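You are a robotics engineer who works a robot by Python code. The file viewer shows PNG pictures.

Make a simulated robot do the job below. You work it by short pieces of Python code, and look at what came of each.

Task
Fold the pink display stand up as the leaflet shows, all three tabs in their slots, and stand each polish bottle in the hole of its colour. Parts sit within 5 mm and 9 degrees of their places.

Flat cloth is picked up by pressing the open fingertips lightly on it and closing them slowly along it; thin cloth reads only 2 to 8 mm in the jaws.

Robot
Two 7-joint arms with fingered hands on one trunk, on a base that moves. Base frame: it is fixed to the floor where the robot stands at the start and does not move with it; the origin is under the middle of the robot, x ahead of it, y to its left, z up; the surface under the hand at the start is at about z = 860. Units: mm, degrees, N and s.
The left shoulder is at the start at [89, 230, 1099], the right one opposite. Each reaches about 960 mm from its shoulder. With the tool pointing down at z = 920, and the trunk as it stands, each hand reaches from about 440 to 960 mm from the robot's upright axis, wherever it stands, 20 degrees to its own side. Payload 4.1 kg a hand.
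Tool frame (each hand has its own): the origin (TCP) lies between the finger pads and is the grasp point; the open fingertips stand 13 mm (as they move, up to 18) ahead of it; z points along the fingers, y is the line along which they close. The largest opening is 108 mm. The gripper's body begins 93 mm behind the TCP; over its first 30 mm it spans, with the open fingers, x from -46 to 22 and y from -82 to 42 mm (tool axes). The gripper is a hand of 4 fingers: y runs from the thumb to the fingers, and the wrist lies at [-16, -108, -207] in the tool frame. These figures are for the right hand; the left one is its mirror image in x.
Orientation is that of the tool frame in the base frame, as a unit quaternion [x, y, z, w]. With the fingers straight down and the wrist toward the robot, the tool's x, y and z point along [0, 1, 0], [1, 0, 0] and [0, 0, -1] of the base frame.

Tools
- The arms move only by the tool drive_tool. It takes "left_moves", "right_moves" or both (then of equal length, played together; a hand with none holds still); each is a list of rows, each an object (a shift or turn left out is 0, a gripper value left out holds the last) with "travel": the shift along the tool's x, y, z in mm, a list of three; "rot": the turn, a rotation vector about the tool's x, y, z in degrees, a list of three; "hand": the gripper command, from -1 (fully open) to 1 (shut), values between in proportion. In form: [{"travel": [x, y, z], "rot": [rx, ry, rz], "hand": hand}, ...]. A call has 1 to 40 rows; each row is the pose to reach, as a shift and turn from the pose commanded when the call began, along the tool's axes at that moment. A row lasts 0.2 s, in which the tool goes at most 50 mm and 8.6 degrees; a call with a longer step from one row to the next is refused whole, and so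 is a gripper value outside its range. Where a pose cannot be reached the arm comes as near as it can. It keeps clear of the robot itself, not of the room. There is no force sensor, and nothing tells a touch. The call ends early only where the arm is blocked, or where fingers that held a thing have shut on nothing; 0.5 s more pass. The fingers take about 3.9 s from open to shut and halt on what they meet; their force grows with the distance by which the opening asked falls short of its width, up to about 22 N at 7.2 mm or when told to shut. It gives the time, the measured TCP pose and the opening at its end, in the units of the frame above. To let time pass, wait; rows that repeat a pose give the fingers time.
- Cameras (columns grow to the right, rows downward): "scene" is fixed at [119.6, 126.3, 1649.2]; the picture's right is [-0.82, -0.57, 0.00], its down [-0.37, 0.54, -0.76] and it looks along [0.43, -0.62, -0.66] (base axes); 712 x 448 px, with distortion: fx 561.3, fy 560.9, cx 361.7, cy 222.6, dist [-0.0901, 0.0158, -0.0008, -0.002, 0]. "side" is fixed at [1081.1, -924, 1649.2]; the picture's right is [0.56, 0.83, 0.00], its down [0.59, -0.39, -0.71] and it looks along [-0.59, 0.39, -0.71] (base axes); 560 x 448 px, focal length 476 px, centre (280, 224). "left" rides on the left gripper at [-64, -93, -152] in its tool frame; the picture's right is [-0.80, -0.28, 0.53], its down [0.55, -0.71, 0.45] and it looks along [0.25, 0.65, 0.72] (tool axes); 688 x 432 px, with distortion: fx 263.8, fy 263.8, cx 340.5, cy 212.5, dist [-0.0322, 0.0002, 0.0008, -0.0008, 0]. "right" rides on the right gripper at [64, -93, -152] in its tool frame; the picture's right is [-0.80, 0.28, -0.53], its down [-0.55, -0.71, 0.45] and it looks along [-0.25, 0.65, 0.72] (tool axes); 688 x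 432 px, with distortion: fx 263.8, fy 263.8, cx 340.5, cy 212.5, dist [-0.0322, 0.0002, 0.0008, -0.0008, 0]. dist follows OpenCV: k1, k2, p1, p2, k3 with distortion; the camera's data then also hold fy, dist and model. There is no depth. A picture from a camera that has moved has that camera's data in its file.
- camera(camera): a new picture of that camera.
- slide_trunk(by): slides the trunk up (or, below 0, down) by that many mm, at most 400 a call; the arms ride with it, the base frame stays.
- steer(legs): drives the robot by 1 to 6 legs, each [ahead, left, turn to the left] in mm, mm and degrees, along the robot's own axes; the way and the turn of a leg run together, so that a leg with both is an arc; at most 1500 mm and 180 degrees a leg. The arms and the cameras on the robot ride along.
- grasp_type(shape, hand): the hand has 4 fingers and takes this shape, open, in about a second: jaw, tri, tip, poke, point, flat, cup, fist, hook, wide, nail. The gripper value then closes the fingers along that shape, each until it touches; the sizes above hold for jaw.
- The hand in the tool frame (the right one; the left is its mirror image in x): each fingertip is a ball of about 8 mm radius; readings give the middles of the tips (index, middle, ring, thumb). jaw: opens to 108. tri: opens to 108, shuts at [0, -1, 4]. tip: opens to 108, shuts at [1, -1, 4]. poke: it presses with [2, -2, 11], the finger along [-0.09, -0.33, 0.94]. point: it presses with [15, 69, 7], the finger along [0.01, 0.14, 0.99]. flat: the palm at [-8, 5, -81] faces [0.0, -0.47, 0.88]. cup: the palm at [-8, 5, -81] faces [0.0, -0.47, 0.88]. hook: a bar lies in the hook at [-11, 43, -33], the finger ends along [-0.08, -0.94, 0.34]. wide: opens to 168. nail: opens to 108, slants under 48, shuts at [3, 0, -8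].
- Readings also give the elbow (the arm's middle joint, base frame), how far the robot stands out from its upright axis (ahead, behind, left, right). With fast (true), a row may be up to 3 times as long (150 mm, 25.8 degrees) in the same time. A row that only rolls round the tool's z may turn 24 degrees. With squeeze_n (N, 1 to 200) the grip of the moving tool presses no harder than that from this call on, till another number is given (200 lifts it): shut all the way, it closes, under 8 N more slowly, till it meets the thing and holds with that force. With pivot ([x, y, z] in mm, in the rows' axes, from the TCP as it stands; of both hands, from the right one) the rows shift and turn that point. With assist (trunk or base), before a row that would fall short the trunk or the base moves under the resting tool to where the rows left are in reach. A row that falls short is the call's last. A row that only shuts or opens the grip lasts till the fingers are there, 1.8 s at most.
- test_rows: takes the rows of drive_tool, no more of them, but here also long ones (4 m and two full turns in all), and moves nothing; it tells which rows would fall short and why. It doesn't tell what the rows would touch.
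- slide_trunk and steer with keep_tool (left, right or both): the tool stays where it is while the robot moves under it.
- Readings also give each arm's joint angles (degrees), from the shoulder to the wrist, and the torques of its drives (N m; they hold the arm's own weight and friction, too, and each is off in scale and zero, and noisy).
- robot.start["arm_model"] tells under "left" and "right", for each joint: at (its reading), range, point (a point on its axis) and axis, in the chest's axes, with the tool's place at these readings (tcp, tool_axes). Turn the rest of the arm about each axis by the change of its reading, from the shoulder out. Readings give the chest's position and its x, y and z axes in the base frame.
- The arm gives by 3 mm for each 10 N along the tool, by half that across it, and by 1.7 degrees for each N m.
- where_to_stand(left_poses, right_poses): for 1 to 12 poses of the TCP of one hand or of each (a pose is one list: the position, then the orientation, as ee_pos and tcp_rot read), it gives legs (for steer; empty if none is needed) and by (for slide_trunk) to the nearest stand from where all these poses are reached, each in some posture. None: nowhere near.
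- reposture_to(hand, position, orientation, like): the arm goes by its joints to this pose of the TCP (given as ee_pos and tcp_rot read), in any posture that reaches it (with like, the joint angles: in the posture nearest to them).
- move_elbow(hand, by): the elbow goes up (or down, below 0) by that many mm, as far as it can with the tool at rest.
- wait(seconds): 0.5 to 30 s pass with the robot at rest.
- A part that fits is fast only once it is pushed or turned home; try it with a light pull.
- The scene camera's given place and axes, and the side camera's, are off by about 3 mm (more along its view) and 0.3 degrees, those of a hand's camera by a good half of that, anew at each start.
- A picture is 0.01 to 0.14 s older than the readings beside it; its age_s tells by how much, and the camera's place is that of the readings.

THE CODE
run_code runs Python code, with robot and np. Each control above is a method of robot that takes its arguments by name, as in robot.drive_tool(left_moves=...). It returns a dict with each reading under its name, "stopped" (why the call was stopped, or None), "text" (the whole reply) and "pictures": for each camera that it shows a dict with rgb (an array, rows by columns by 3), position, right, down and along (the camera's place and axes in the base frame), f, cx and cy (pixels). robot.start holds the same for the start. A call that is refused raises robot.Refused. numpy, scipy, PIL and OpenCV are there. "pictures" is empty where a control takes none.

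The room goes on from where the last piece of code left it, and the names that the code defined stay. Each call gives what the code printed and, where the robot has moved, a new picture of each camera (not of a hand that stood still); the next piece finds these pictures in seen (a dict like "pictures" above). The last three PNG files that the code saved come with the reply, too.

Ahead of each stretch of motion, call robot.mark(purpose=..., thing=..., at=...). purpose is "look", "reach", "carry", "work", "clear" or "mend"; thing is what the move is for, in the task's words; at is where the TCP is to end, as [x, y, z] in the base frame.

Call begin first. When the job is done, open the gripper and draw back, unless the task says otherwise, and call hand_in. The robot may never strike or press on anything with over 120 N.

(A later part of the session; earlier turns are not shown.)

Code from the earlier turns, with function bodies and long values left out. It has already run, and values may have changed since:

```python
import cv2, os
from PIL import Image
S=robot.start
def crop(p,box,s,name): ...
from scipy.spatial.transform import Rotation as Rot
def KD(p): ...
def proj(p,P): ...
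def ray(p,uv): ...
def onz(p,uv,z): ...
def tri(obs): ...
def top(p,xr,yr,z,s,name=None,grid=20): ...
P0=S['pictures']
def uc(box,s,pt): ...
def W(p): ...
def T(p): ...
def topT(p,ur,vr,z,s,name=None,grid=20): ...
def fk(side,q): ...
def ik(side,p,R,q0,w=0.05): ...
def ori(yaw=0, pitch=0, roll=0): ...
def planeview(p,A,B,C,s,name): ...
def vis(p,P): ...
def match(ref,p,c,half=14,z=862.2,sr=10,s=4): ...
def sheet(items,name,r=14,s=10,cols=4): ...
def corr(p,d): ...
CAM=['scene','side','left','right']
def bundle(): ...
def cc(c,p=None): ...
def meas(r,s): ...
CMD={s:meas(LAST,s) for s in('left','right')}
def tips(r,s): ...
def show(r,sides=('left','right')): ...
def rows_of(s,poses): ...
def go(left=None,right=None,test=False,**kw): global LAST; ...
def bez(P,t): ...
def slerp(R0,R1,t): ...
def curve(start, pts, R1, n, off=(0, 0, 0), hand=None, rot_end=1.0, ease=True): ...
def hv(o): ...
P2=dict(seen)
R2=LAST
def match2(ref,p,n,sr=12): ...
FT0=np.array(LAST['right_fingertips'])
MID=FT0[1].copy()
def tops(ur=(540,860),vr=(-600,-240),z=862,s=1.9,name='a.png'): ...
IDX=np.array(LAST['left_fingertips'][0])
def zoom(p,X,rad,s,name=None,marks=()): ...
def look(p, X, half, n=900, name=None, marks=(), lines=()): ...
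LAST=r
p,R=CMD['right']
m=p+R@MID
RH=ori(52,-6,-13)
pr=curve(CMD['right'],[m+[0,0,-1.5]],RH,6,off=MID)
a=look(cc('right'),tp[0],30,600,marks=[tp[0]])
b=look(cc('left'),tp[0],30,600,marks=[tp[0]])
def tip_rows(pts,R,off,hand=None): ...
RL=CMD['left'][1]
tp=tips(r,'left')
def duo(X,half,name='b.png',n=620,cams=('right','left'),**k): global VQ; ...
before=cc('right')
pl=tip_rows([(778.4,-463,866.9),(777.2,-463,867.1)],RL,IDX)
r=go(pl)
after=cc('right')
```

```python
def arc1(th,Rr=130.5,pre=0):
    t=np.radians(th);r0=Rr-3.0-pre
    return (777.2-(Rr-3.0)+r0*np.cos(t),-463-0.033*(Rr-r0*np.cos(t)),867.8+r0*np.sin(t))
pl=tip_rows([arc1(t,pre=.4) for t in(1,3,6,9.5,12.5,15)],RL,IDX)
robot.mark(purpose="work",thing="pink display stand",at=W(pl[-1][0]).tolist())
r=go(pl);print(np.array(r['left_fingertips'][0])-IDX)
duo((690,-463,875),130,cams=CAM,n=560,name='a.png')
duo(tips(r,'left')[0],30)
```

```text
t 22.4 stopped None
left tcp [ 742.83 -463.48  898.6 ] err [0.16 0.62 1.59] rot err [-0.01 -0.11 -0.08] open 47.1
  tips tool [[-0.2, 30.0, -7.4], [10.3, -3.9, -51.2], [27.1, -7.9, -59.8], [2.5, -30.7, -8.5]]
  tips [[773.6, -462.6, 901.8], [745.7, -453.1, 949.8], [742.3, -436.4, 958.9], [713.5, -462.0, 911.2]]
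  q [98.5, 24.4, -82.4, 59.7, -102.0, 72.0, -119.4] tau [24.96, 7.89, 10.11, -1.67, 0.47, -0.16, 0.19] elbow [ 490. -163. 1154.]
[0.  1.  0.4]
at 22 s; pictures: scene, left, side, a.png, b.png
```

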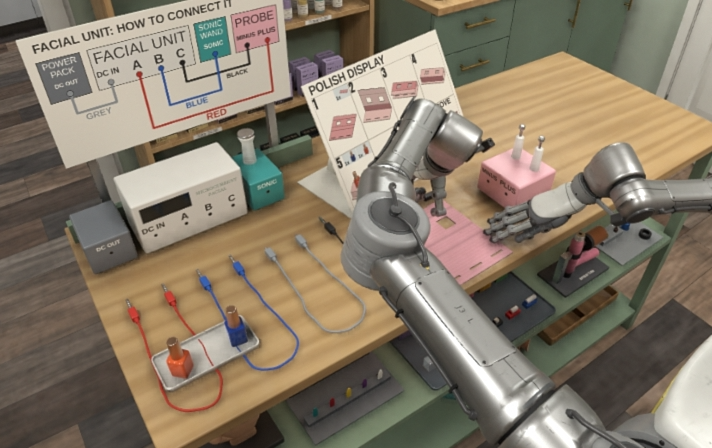

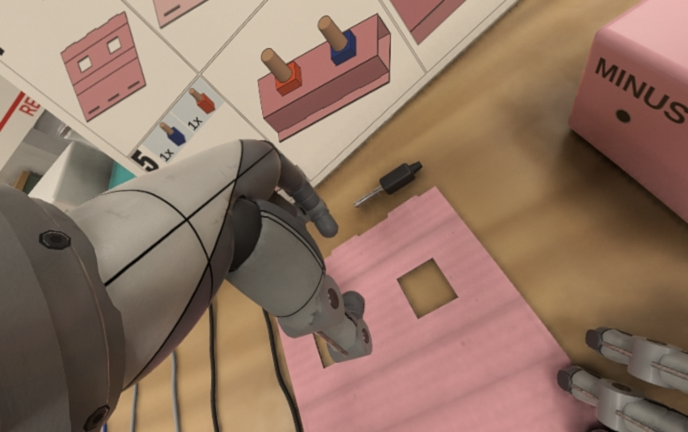

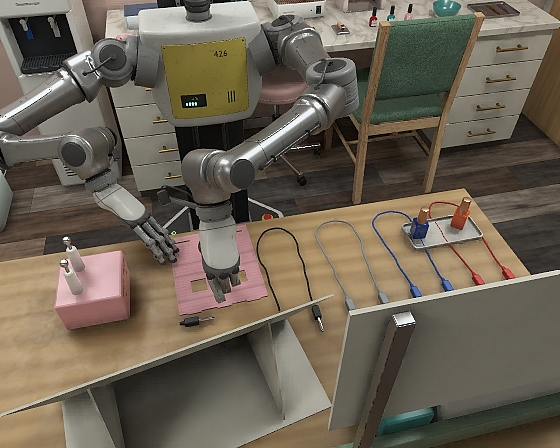

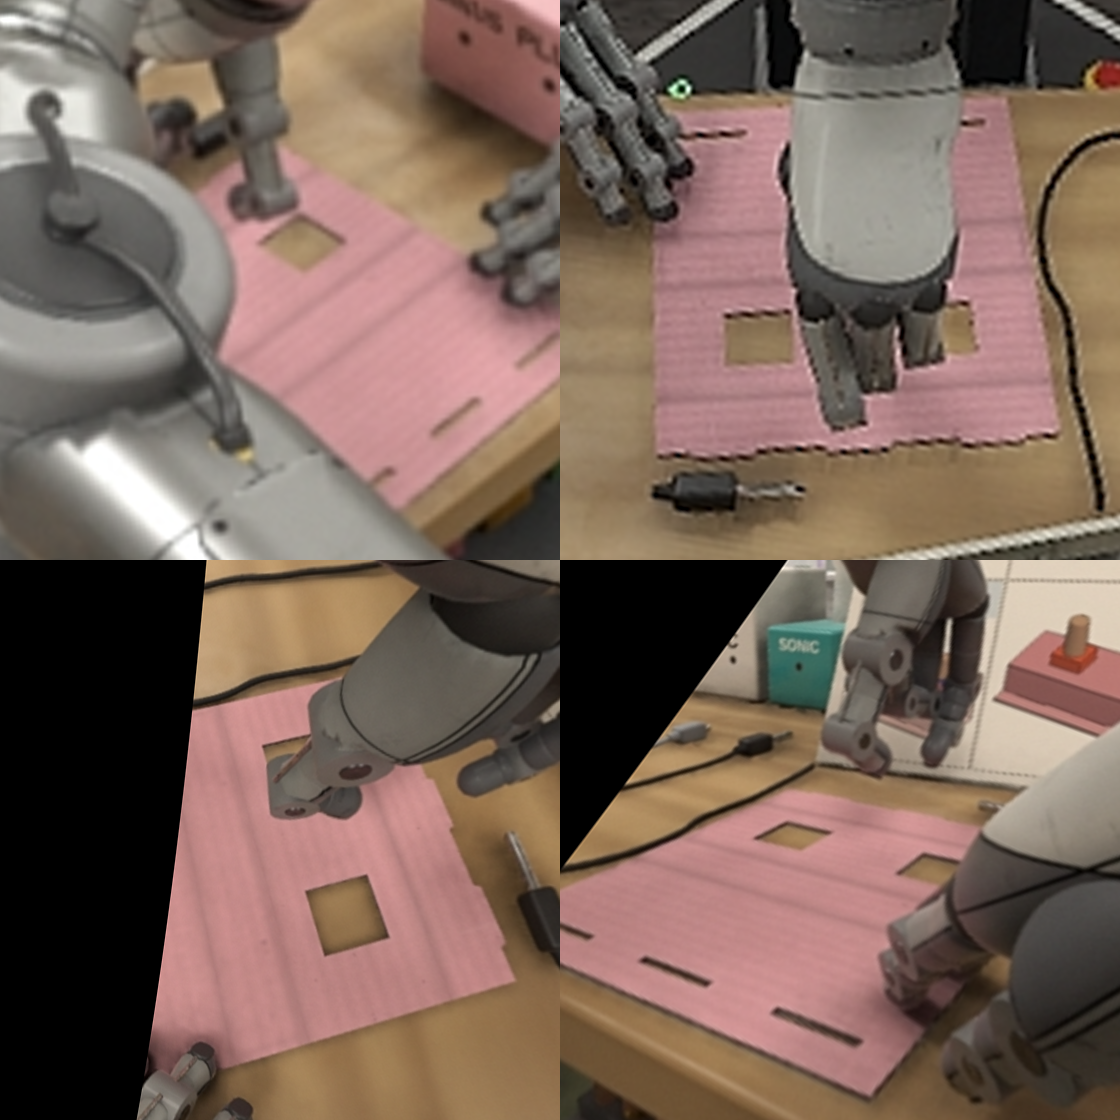

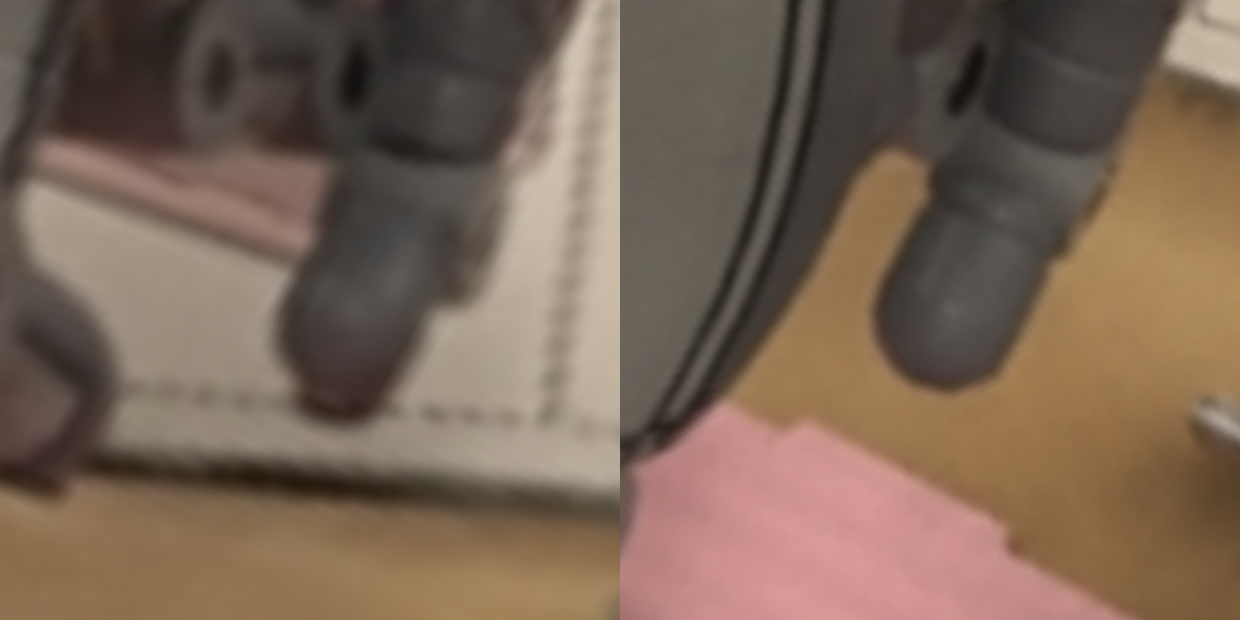

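```python
now=cc('right')
for c in [(710,-420),(582,-467),(580,-535),(765,-400)]: print(match(after,now,c,20,sr=5,s=8)[0][:2]-c)
def jac(s,q,off):
    q=np.array(q,float);p,R,_=fk(s,q);x=p+R@off;J=[]
    for i in range(7):
        d=q.copy();d[i]+=.01;p2,R2,_=fk(s,d);J.append((p2+R2@off-x)/np.radians(.01)/1000)
    return np.array(J)
def force(s,q,dt,off):
    w=1/np.array([.4,.35,.2,.25,.06,.06,.04]);J=jac(s,q,off)
    F=np.linalg.lstsq(J*w[:,None],-np.array(dt)*w,rcond=None)[0];return F,(J@F+dt)
t0=np.array([25.1,8.1,9.9,-1.1,.42,-.24,.23])
print(force('left',[96.1,22.9,-83.5,58.1,-103.7,69.4,-119.4],np.array([23.41,7.24,9.19,-.72,.7,.16,.14])-t0,IDX))
print(force('left',[96.1,22.9,-83.5,58.1,-103.7,69.4,-119.4],np.array([21.76,6.81,8.0,.35,.89,.39,.17])-t0,IDX))
# side-on views of the two tips, in the tool's y-z plane
def profile(p,r,name=None,x=-1.5,s=12,yr=(-55,55),zr=(-45,12)):
    pp,R=meas(r,'left');Y,Zz=np.meshgrid(np.arange(yr[0],yr[1],1/s),np.arange(zr[0],zr[1],1/s))
    uv=proj(p,W(pp+np.stack([np.full_like(Y,x),Y,Zz],-1)@R.T)).astype(np.float32)
    im=cv2.remap(p['rgb'],uv[...,0],uv[...,1],cv2.INTER_CUBIC)
    for y in range(yr[0],yr[1],5):
        for z in range(zr[0],zr[1],5): cv2.circle(im,(int((y-yr[0])*s),int((z-zr[0])*s)),2 if y%10==0 and z%10==0 else 1,(0,255,0),-1)
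    if name:Image.fromarray(im).save(name)
    return im
tp=tips(LAST,'left')
duo((tp[0]+tp[3])/2,45,cams=('right','scene'),n=640,name='a.png',marks=[tp[0],tp[3]])
tp2=tips(R2,'left');look(cc('right',P2['right']),(tp2[0]+tp2[3])/2,45,1000,'b.png',marks=[tp2[0],tp2[3]])
print(T(P2['right']['position']),tp2)
```

```text
[-0.5   0.62]
[-0.75 -0.5 ]
[-0.38 -0.38]
[ 3.25 -5.  ]
(array([ 1.57, -0.47,  2.02]), array([-0.09, -0.14,  0.07, -0.2 ,  0.  ,  0.  , -0.05]))
(array([ 2.23, -0.42,  4.89]), array([ 0.22,  0.34, -0.17,  0.39, -0.  , -0.02,  0.02]))
[ 485.85 -542.95 1026.7 ] [[ 763.23 -467.71 1018.85]
 [ 730.39 -457.3  1062.32]
 [ 726.38 -440.51 1070.94]
 [ 703.53 -465.08 1019.65]]
at 22 s; pictures: a.png, b.png
```

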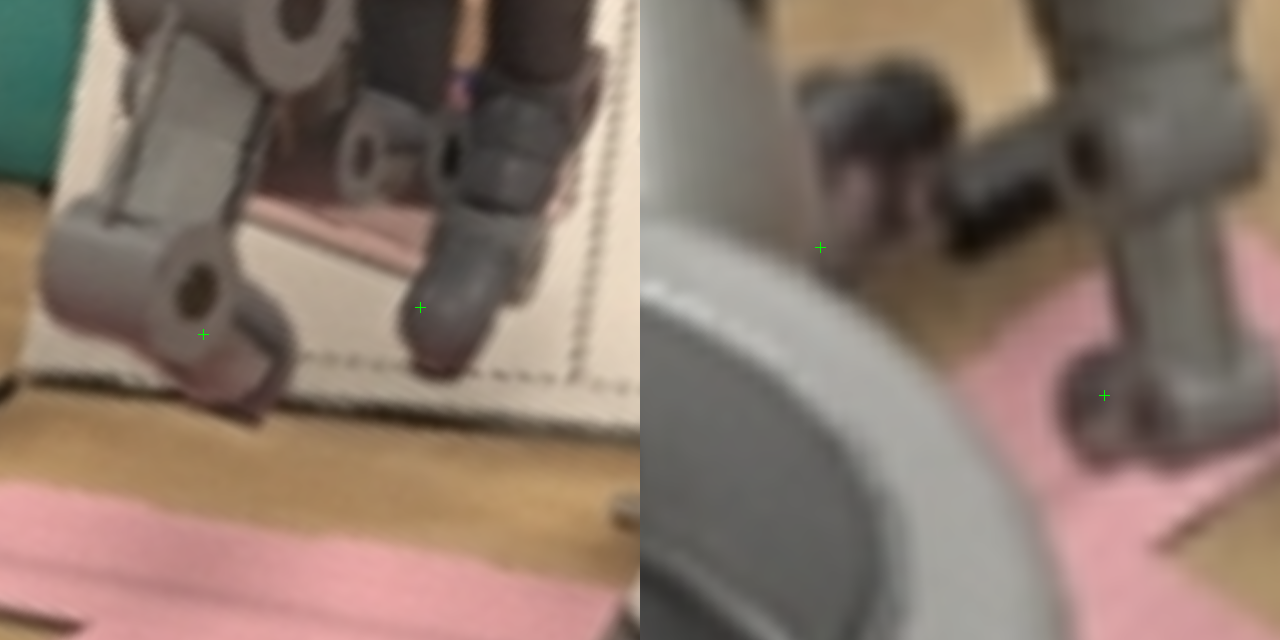

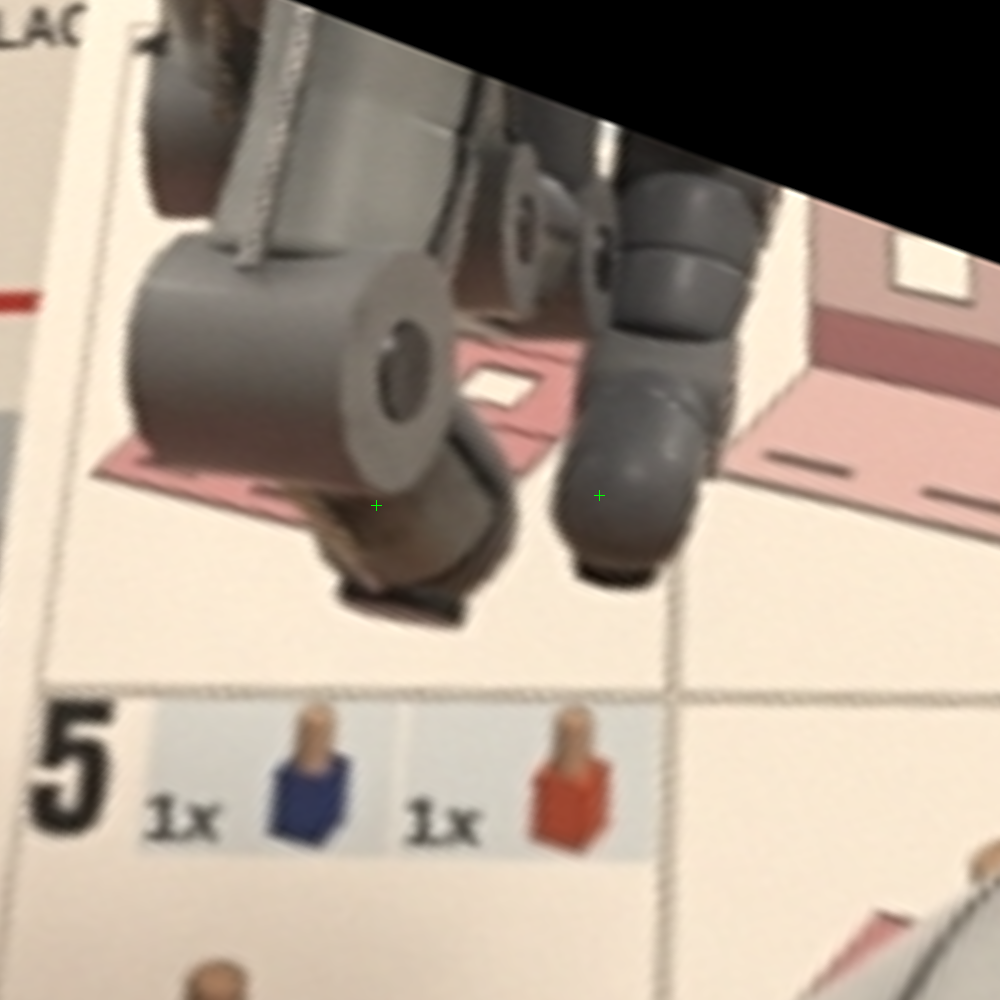

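```python
X=(779,-466,864)
a=look(before,X,15,600);aft=dict(before);aft['rgb']=after['rgb'];b=look(aft,X,15,600)
ims=[a['drawn'],b['drawn']]
for im in ims:
    for i in range(0,600,40):
        for j in range(0,600,40):cv2.circle(im,(i,j),1,(0,255,0),-1)
Image.fromarray(np.hstack(ims)).save('a.png')
look(now,(572,-545,861),20,800,'b.png');print(T(now['position']))
tr=tips(LAST,'right')
a=look(cc('left'),(tr[1]+tr[2])/2,30,640,marks=[tr[1],tr[2]])
t0_=tips(S,'right');b=look(cc('scene',P0['scene']),t0_[3],30,640,marks=[t0_[3]])
Image.fromarray(np.hstack([a['drawn'],b['drawn']])).save('c.png')
```

```text
[ 432.98 -639.87  998.38]
at 22 s; pictures: a.png, b.png, c.png
```

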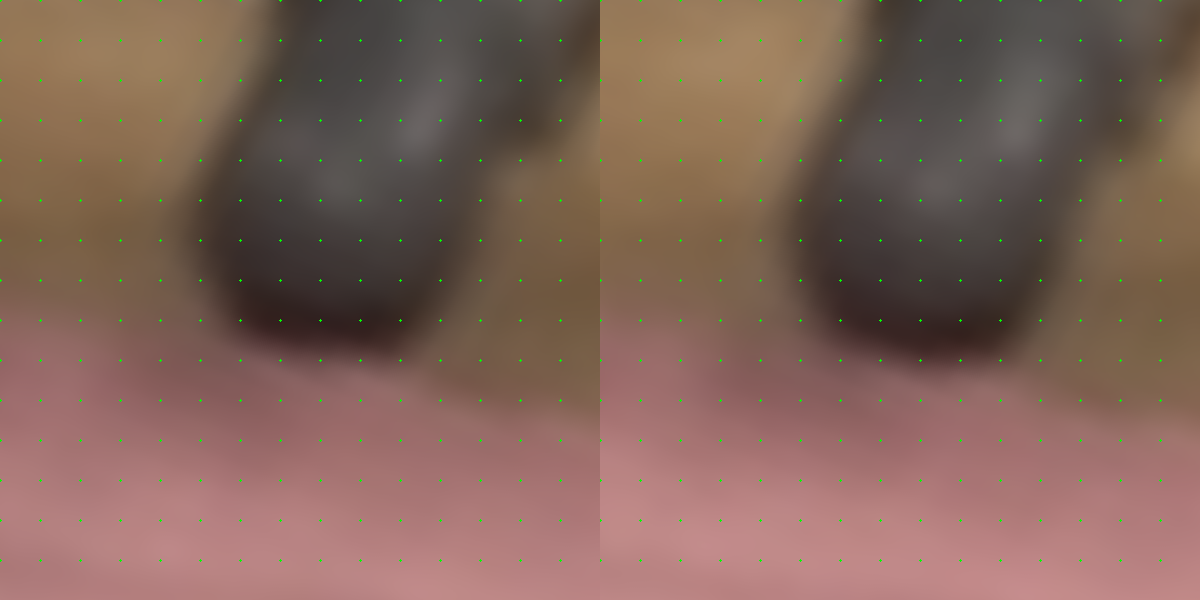

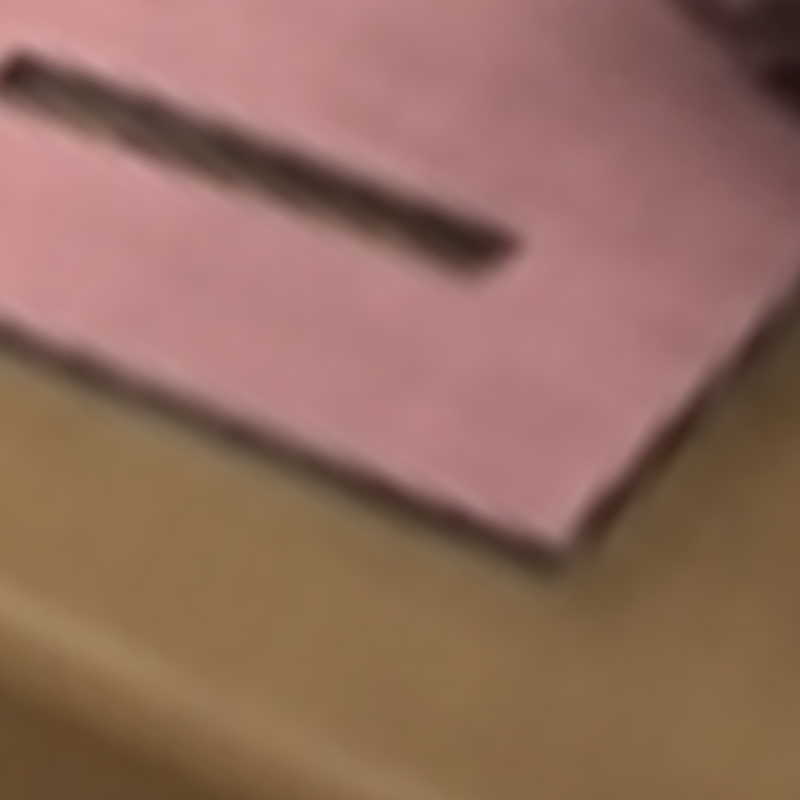

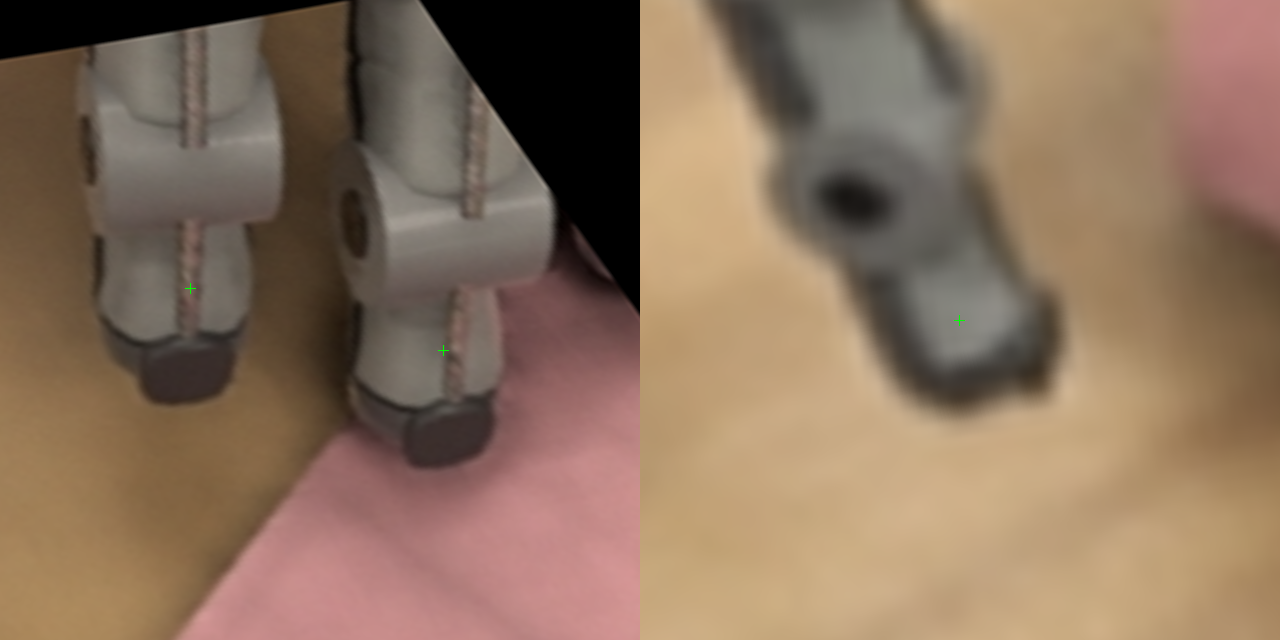

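```python
RL=ori(2.2,-0.5)
pl=curve(CMD['left'],[(750.5,-428,893),(750.5,-425.5,880),(750.5,-425.5,866)],RL,7)
robot.mark(purpose="mend",thing="pink display stand",at=W(pl[-1][0]).tolist())
r=go(pl)
tp=tips(r,'left');duo((tp[0]+tp[3])/2-[0,0,8],45,cams=('right','left'),n=640,marks=[[*tp[0][:2],860],[*tp[3][:2],860]])
tops(ur=(660,820),vr=(-500,-360),s=4.4)
```

```text
t 24.3 stopped None
left tcp [ 750.95 -426.3   866.4 ] err [ 0.45 -0.8   0.4 ] rot err [-0.02  0.07 -0.  ] open 47.1
  tips tool [[-0.2, 30.0, -7.4], [10.3, -3.9, -51.2], [27.1, -7.9, -59.8], [2.5, -30.7, -8.5]]
  tips [[781.0, -425.3, 873.5], [747.2, -416.1, 917.6], [742.6, -399.5, 926.3], [720.3, -425.0, 875.2]]
  q [96.5, 30.0, -86.1, 70.5, -111.1, 66.4, -110.2] tau [25.18, 7.11, 10.95, -1.64, 0.26, -0.18, 0.24] elbow [ 489. -124. 1150.]
at 24 s; pictures: scene, left, side, b.png, a.png
```

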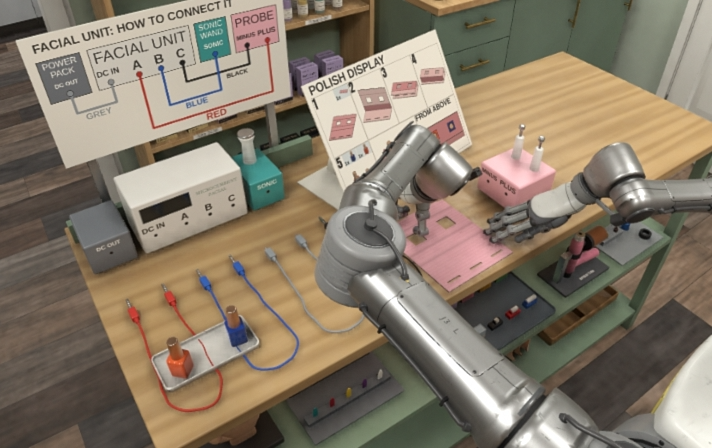

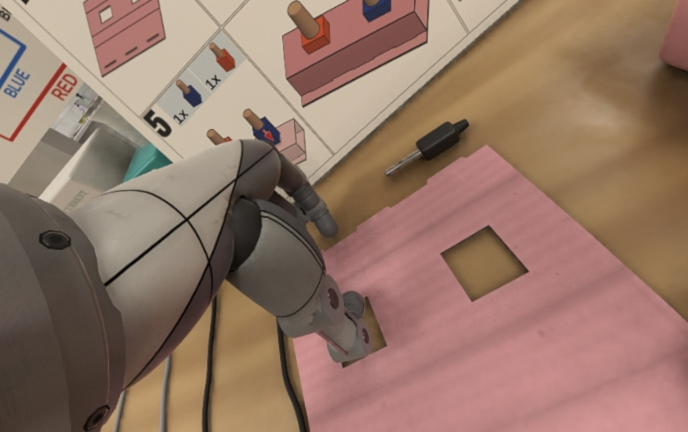

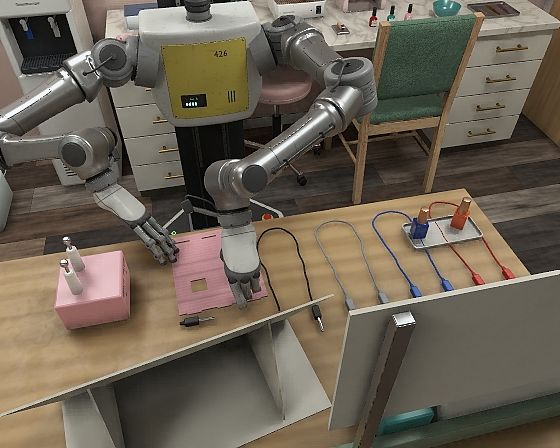

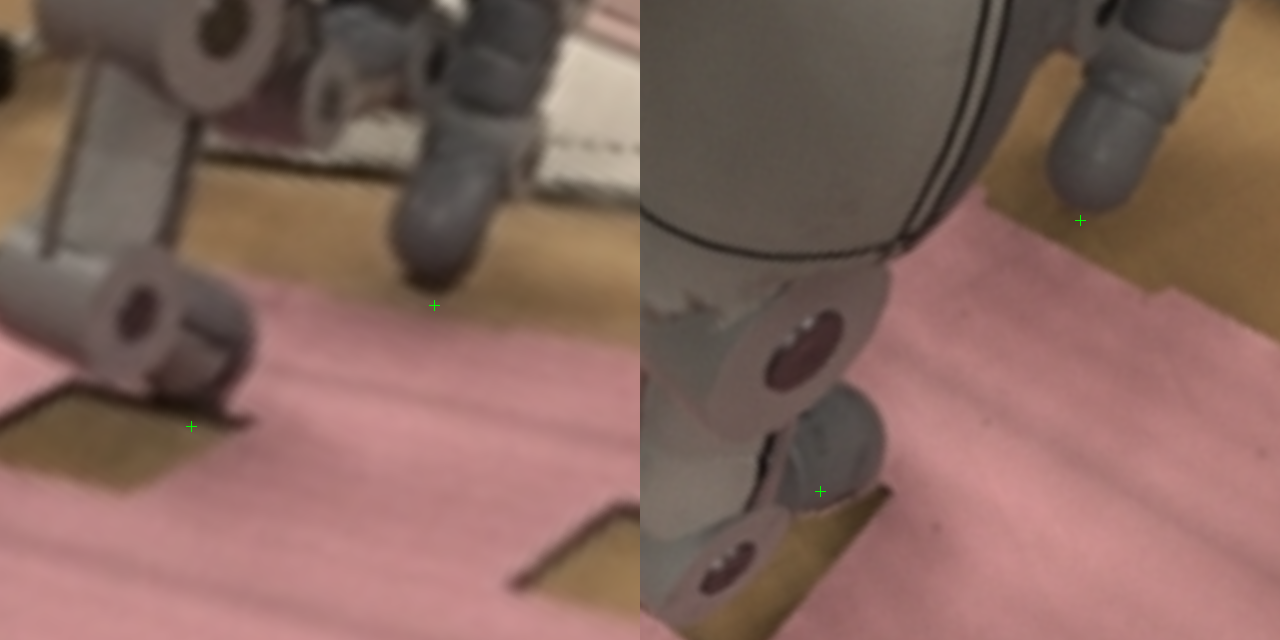

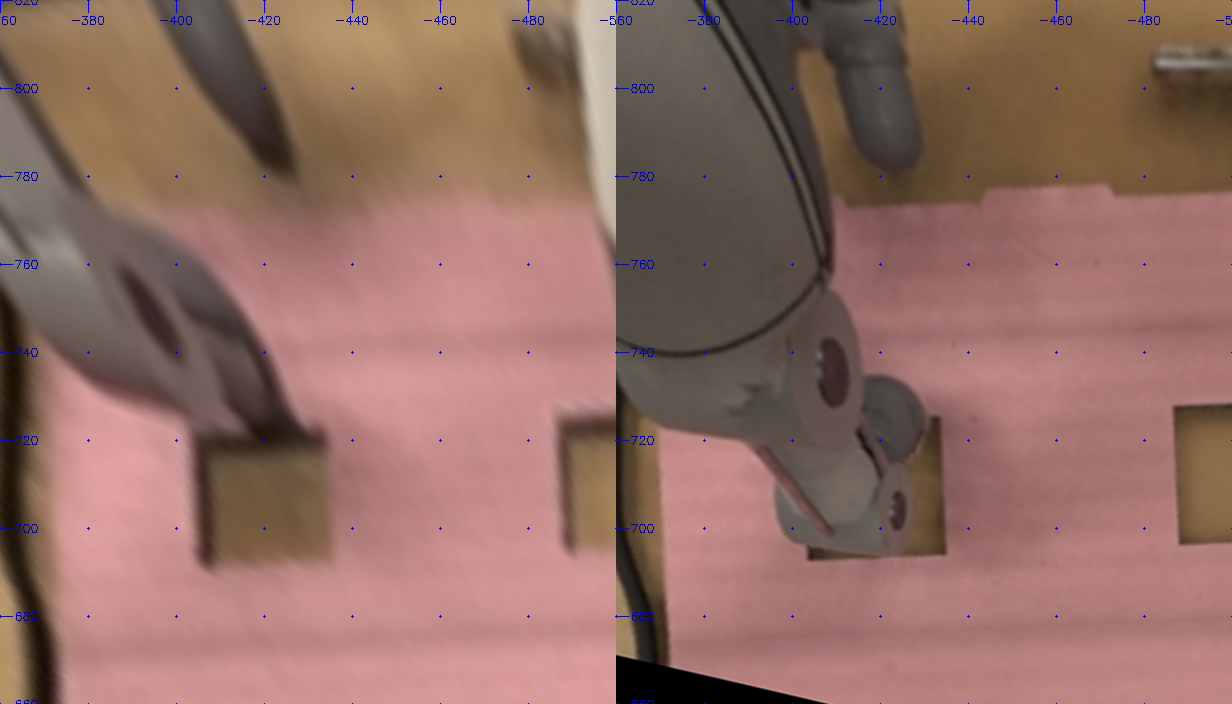

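```python
pl=[((748.7,-424.5,863.5),RL,None),((748,-424,860.8),RL,None),((748,-424,859.0),RL,None)]
robot.mark(purpose="reach",thing="pink display stand",at=W(pl[-1][0]).tolist())
r=go(pl)
tp=tips(r,'left');duo((tp[0]+tp[3])/2-[0,0,4],45,cams=('right','left'),n=640,name='a.png')
t0=np.array([25.18,7.11,10.95,-1.64,0.26,-0.18,0.24])
print(force('left',r['left_joint angles'],np.array(r['left_joint torques'])-t0,np.zeros(3)))
```

```text
t 25.4 stopped None
left tcp [ 747.07 -423.72  860.6 ] err [-0.93  0.28  1.6 ] rot err [-0.08 -0.02 -0.  ] open 47.6
  tips tool [[-0.2, 30.0, -7.4], [10.3, -3.9, -51.2], [27.1, -7.9, -59.8], [2.5, -30.7, -8.5]]
  tips [[777.1, -422.8, 867.7], [743.2, -413.5, 911.8], [738.6, -396.8, 920.4], [716.4, -422.4, 869.4]]
  q [96.1, 30.2, -86.4, 71.3, -111.6, 66.1, -109.4] tau [22.36, 7.62, 9.65, -0.98, 0.34, 0.06, 0.14] elbow [ 489. -124. 1148.]
(array([ 0.21, -0.6 ,  3.27]), array([-0.63,  0.93,  0.1 ,  0.4 ,  0.01, -0.06, -0.04]))
at 25 s; pictures: scene, left, side, a.png
```

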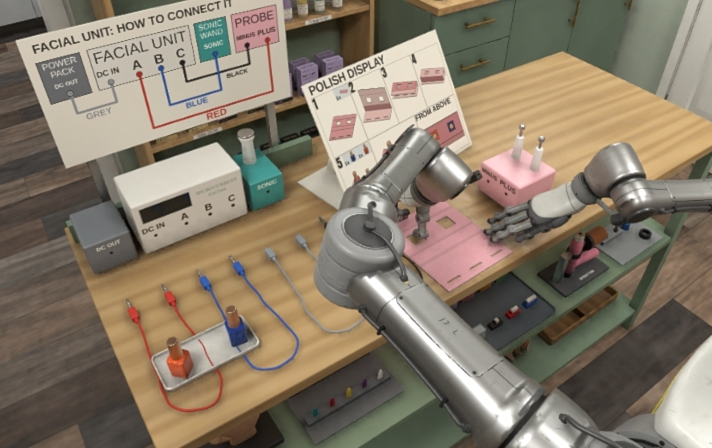

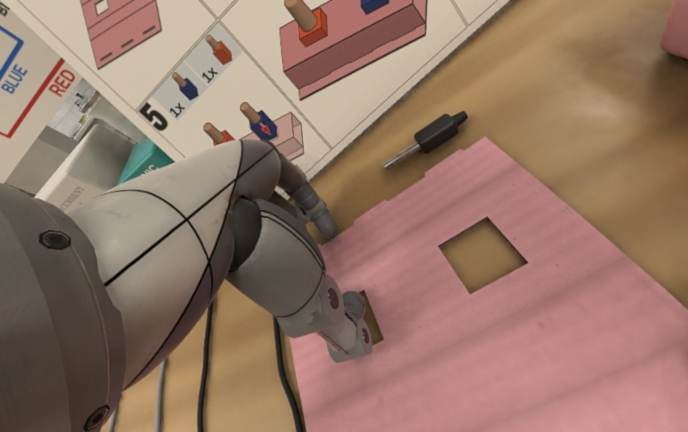

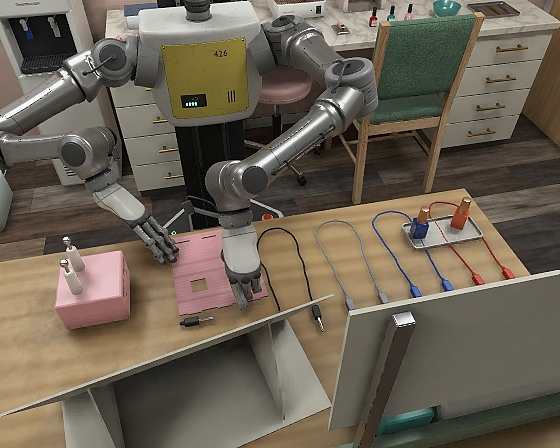

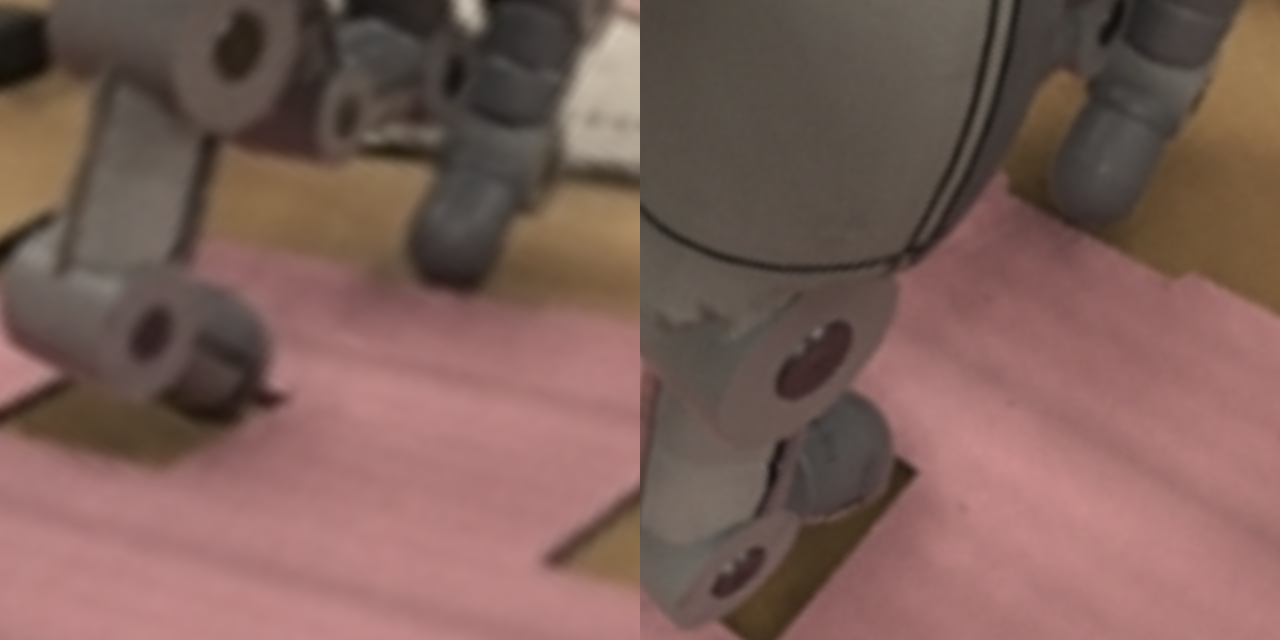

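```python
robot.mark(purpose="work",thing="pink display stand",at=W(CMD['left'][0]).tolist())
before=cc('right')
r=go([(CMD['left'][0],RL,hv(28))],squeeze_n=5)
tp=tips(r,'left');duo((tp[0]+tp[3])/2-[0,0,4],45,cams=('right','left'),n=640,name='a.png')
print(force('left',r['left_joint angles'],np.array(r['left_joint torques'])-t0,np.zeros(3)))
now=cc('right')
for c in [(582,-467),(580,-535)]: print(match(before,now,c,20,sr=5,s=8)[0][:2]-c)
print(match(before,now,(712,-492),16,sr=9,s=8)[0][:2]-(712,-492))
```

```text
t 26.5 stopped None
left tcp [ 747.75 -422.71  861.  ] err [-0.25  1.29  2.  ] rot err [-0.08 -0.02 -0.  ] open 40.4
  tips tool [[-0.8, 27.1, -7.9], [10.4, -3.5, -55.7], [26.7, -7.9, -63.2], [0.8, -28.9, -9.1]]
  tips [[774.9, -422.5, 868.7], [744.3, -412.4, 916.7], [739.4, -396.2, 924.2], [718.9, -423.0, 870.3]]
  q [96.1, 30.2, -86.4, 71.3, -111.6, 66.1, -109.3] tau [22.99, 6.42, 9.59, -0.45, 0.38, 0.02, 0.22] elbow [ 489. -124. 1148.]
(array([ 0.34, -0.  ,  3.6 ]), array([ 0.11,  0.18, -0.03,  0.72, -0.06, -0.  ,  0.02]))
[-1.5  -0.88]
[-1.62 -0.88]
[-2.25 -1.75]
at 26 s; pictures: scene, right, left, side, a.png
```

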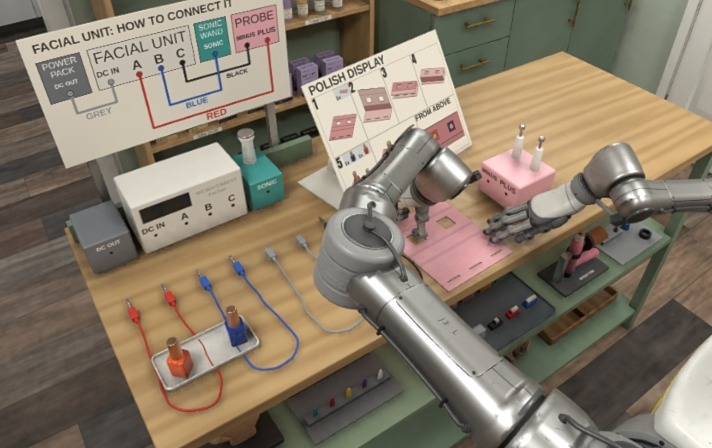

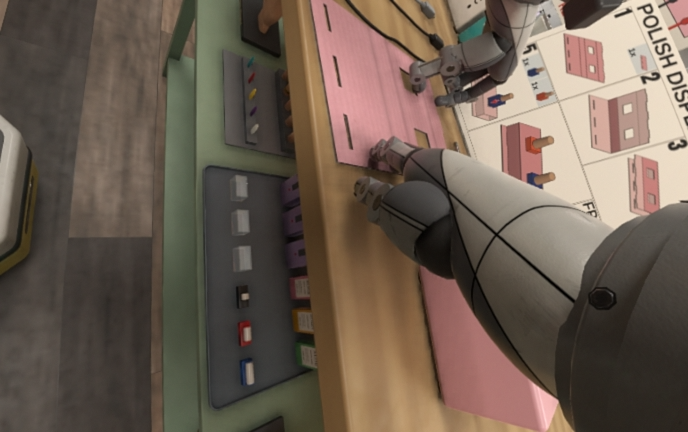

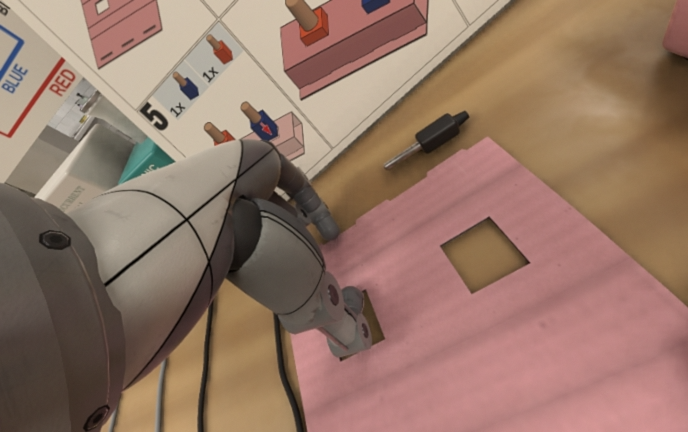

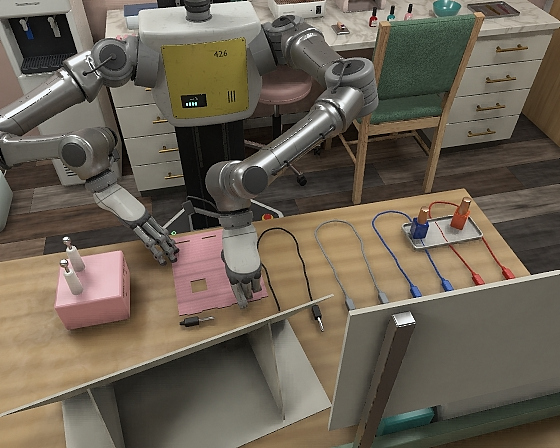

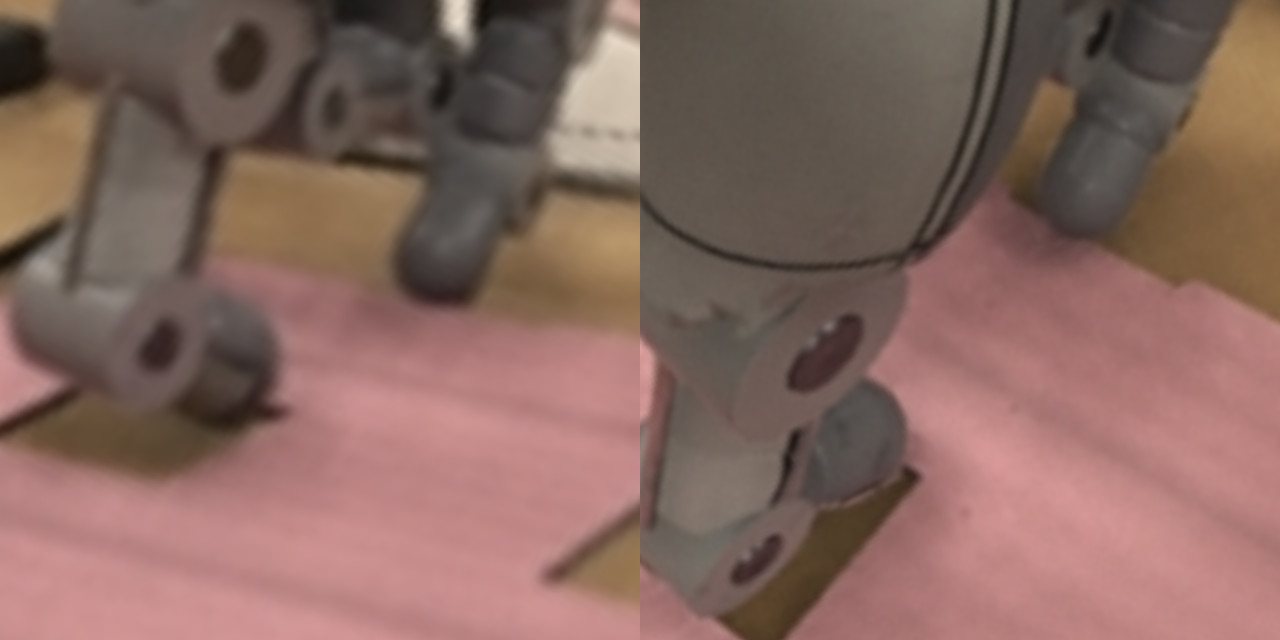

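```python
G0=(CMD['left'][0]+[0,0,1.3],RL)
def about(pose,c,ang,yaw=2.2):
    ax=np.array([np.sin(np.radians(yaw)),-np.cos(np.radians(yaw)),0]);Q=Rot.from_rotvec(ax*np.radians(ang)).as_matrix();c=np.array(c,float)
    return (c+Q@(pose[0]-c),Q@pose[1],None)
C1=(645,-428,860.5)
pl=[about(G0,C1,t) for t in(.8,2.5,5,7.5,10)]
print(pl[-1])
robot.mark(purpose="work",thing="pink display stand",at=W(pl[-1][0]).tolist())
r=go(pl)
tp=tips(r,'left');duo((tp[0]+tp[3])/2-[0,0,4],45,cams=('right','left'),n=640,name='a.png')
print(force('left',r['left_joint angles'],np.array(r['left_joint torques'])-t0,np.zeros(3)))
```

```text
(array([ 746.47, -424.06,  878.2 ]), array([[-0.04,  0.99,  0.16],
       [ 1.  ,  0.04,  0.01],
       [-0.  ,  0.17, -0.99]]), None)
t 28.0 stopped None
left tcp [ 745.64 -423.62  879.9 ] err [-0.83  0.43  1.7 ] rot err [0.15 0.08 0.12] open 38.7
  tips tool [[-1.4, 27.7, -6.3], [9.7, -2.7, -62.0], [26.9, -5.8, -68.4], [0.8, -28.9, -9.1]]
  tips [[772.0, -424.0, 890.6], [732.4, -414.6, 940.6], [727.6, -397.6, 946.5], [715.6, -424.0, 884.1]]
  q [99.1, 32.0, -88.7, 80.6, -122.3, 66.7, -97.2] tau [23.87, 7.09, 10.78, -1.82, -0.19, 0.04, 0.26] elbow [ 484. -119. 1171.]
(array([-1.84, -0.6 ,  0.92]), array([-0.84, -0.71,  0.41,  0.5 , -0.1 ,  0.09,  0.03]))
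at 28 s; pictures: scene, right, left, side, a.png
```

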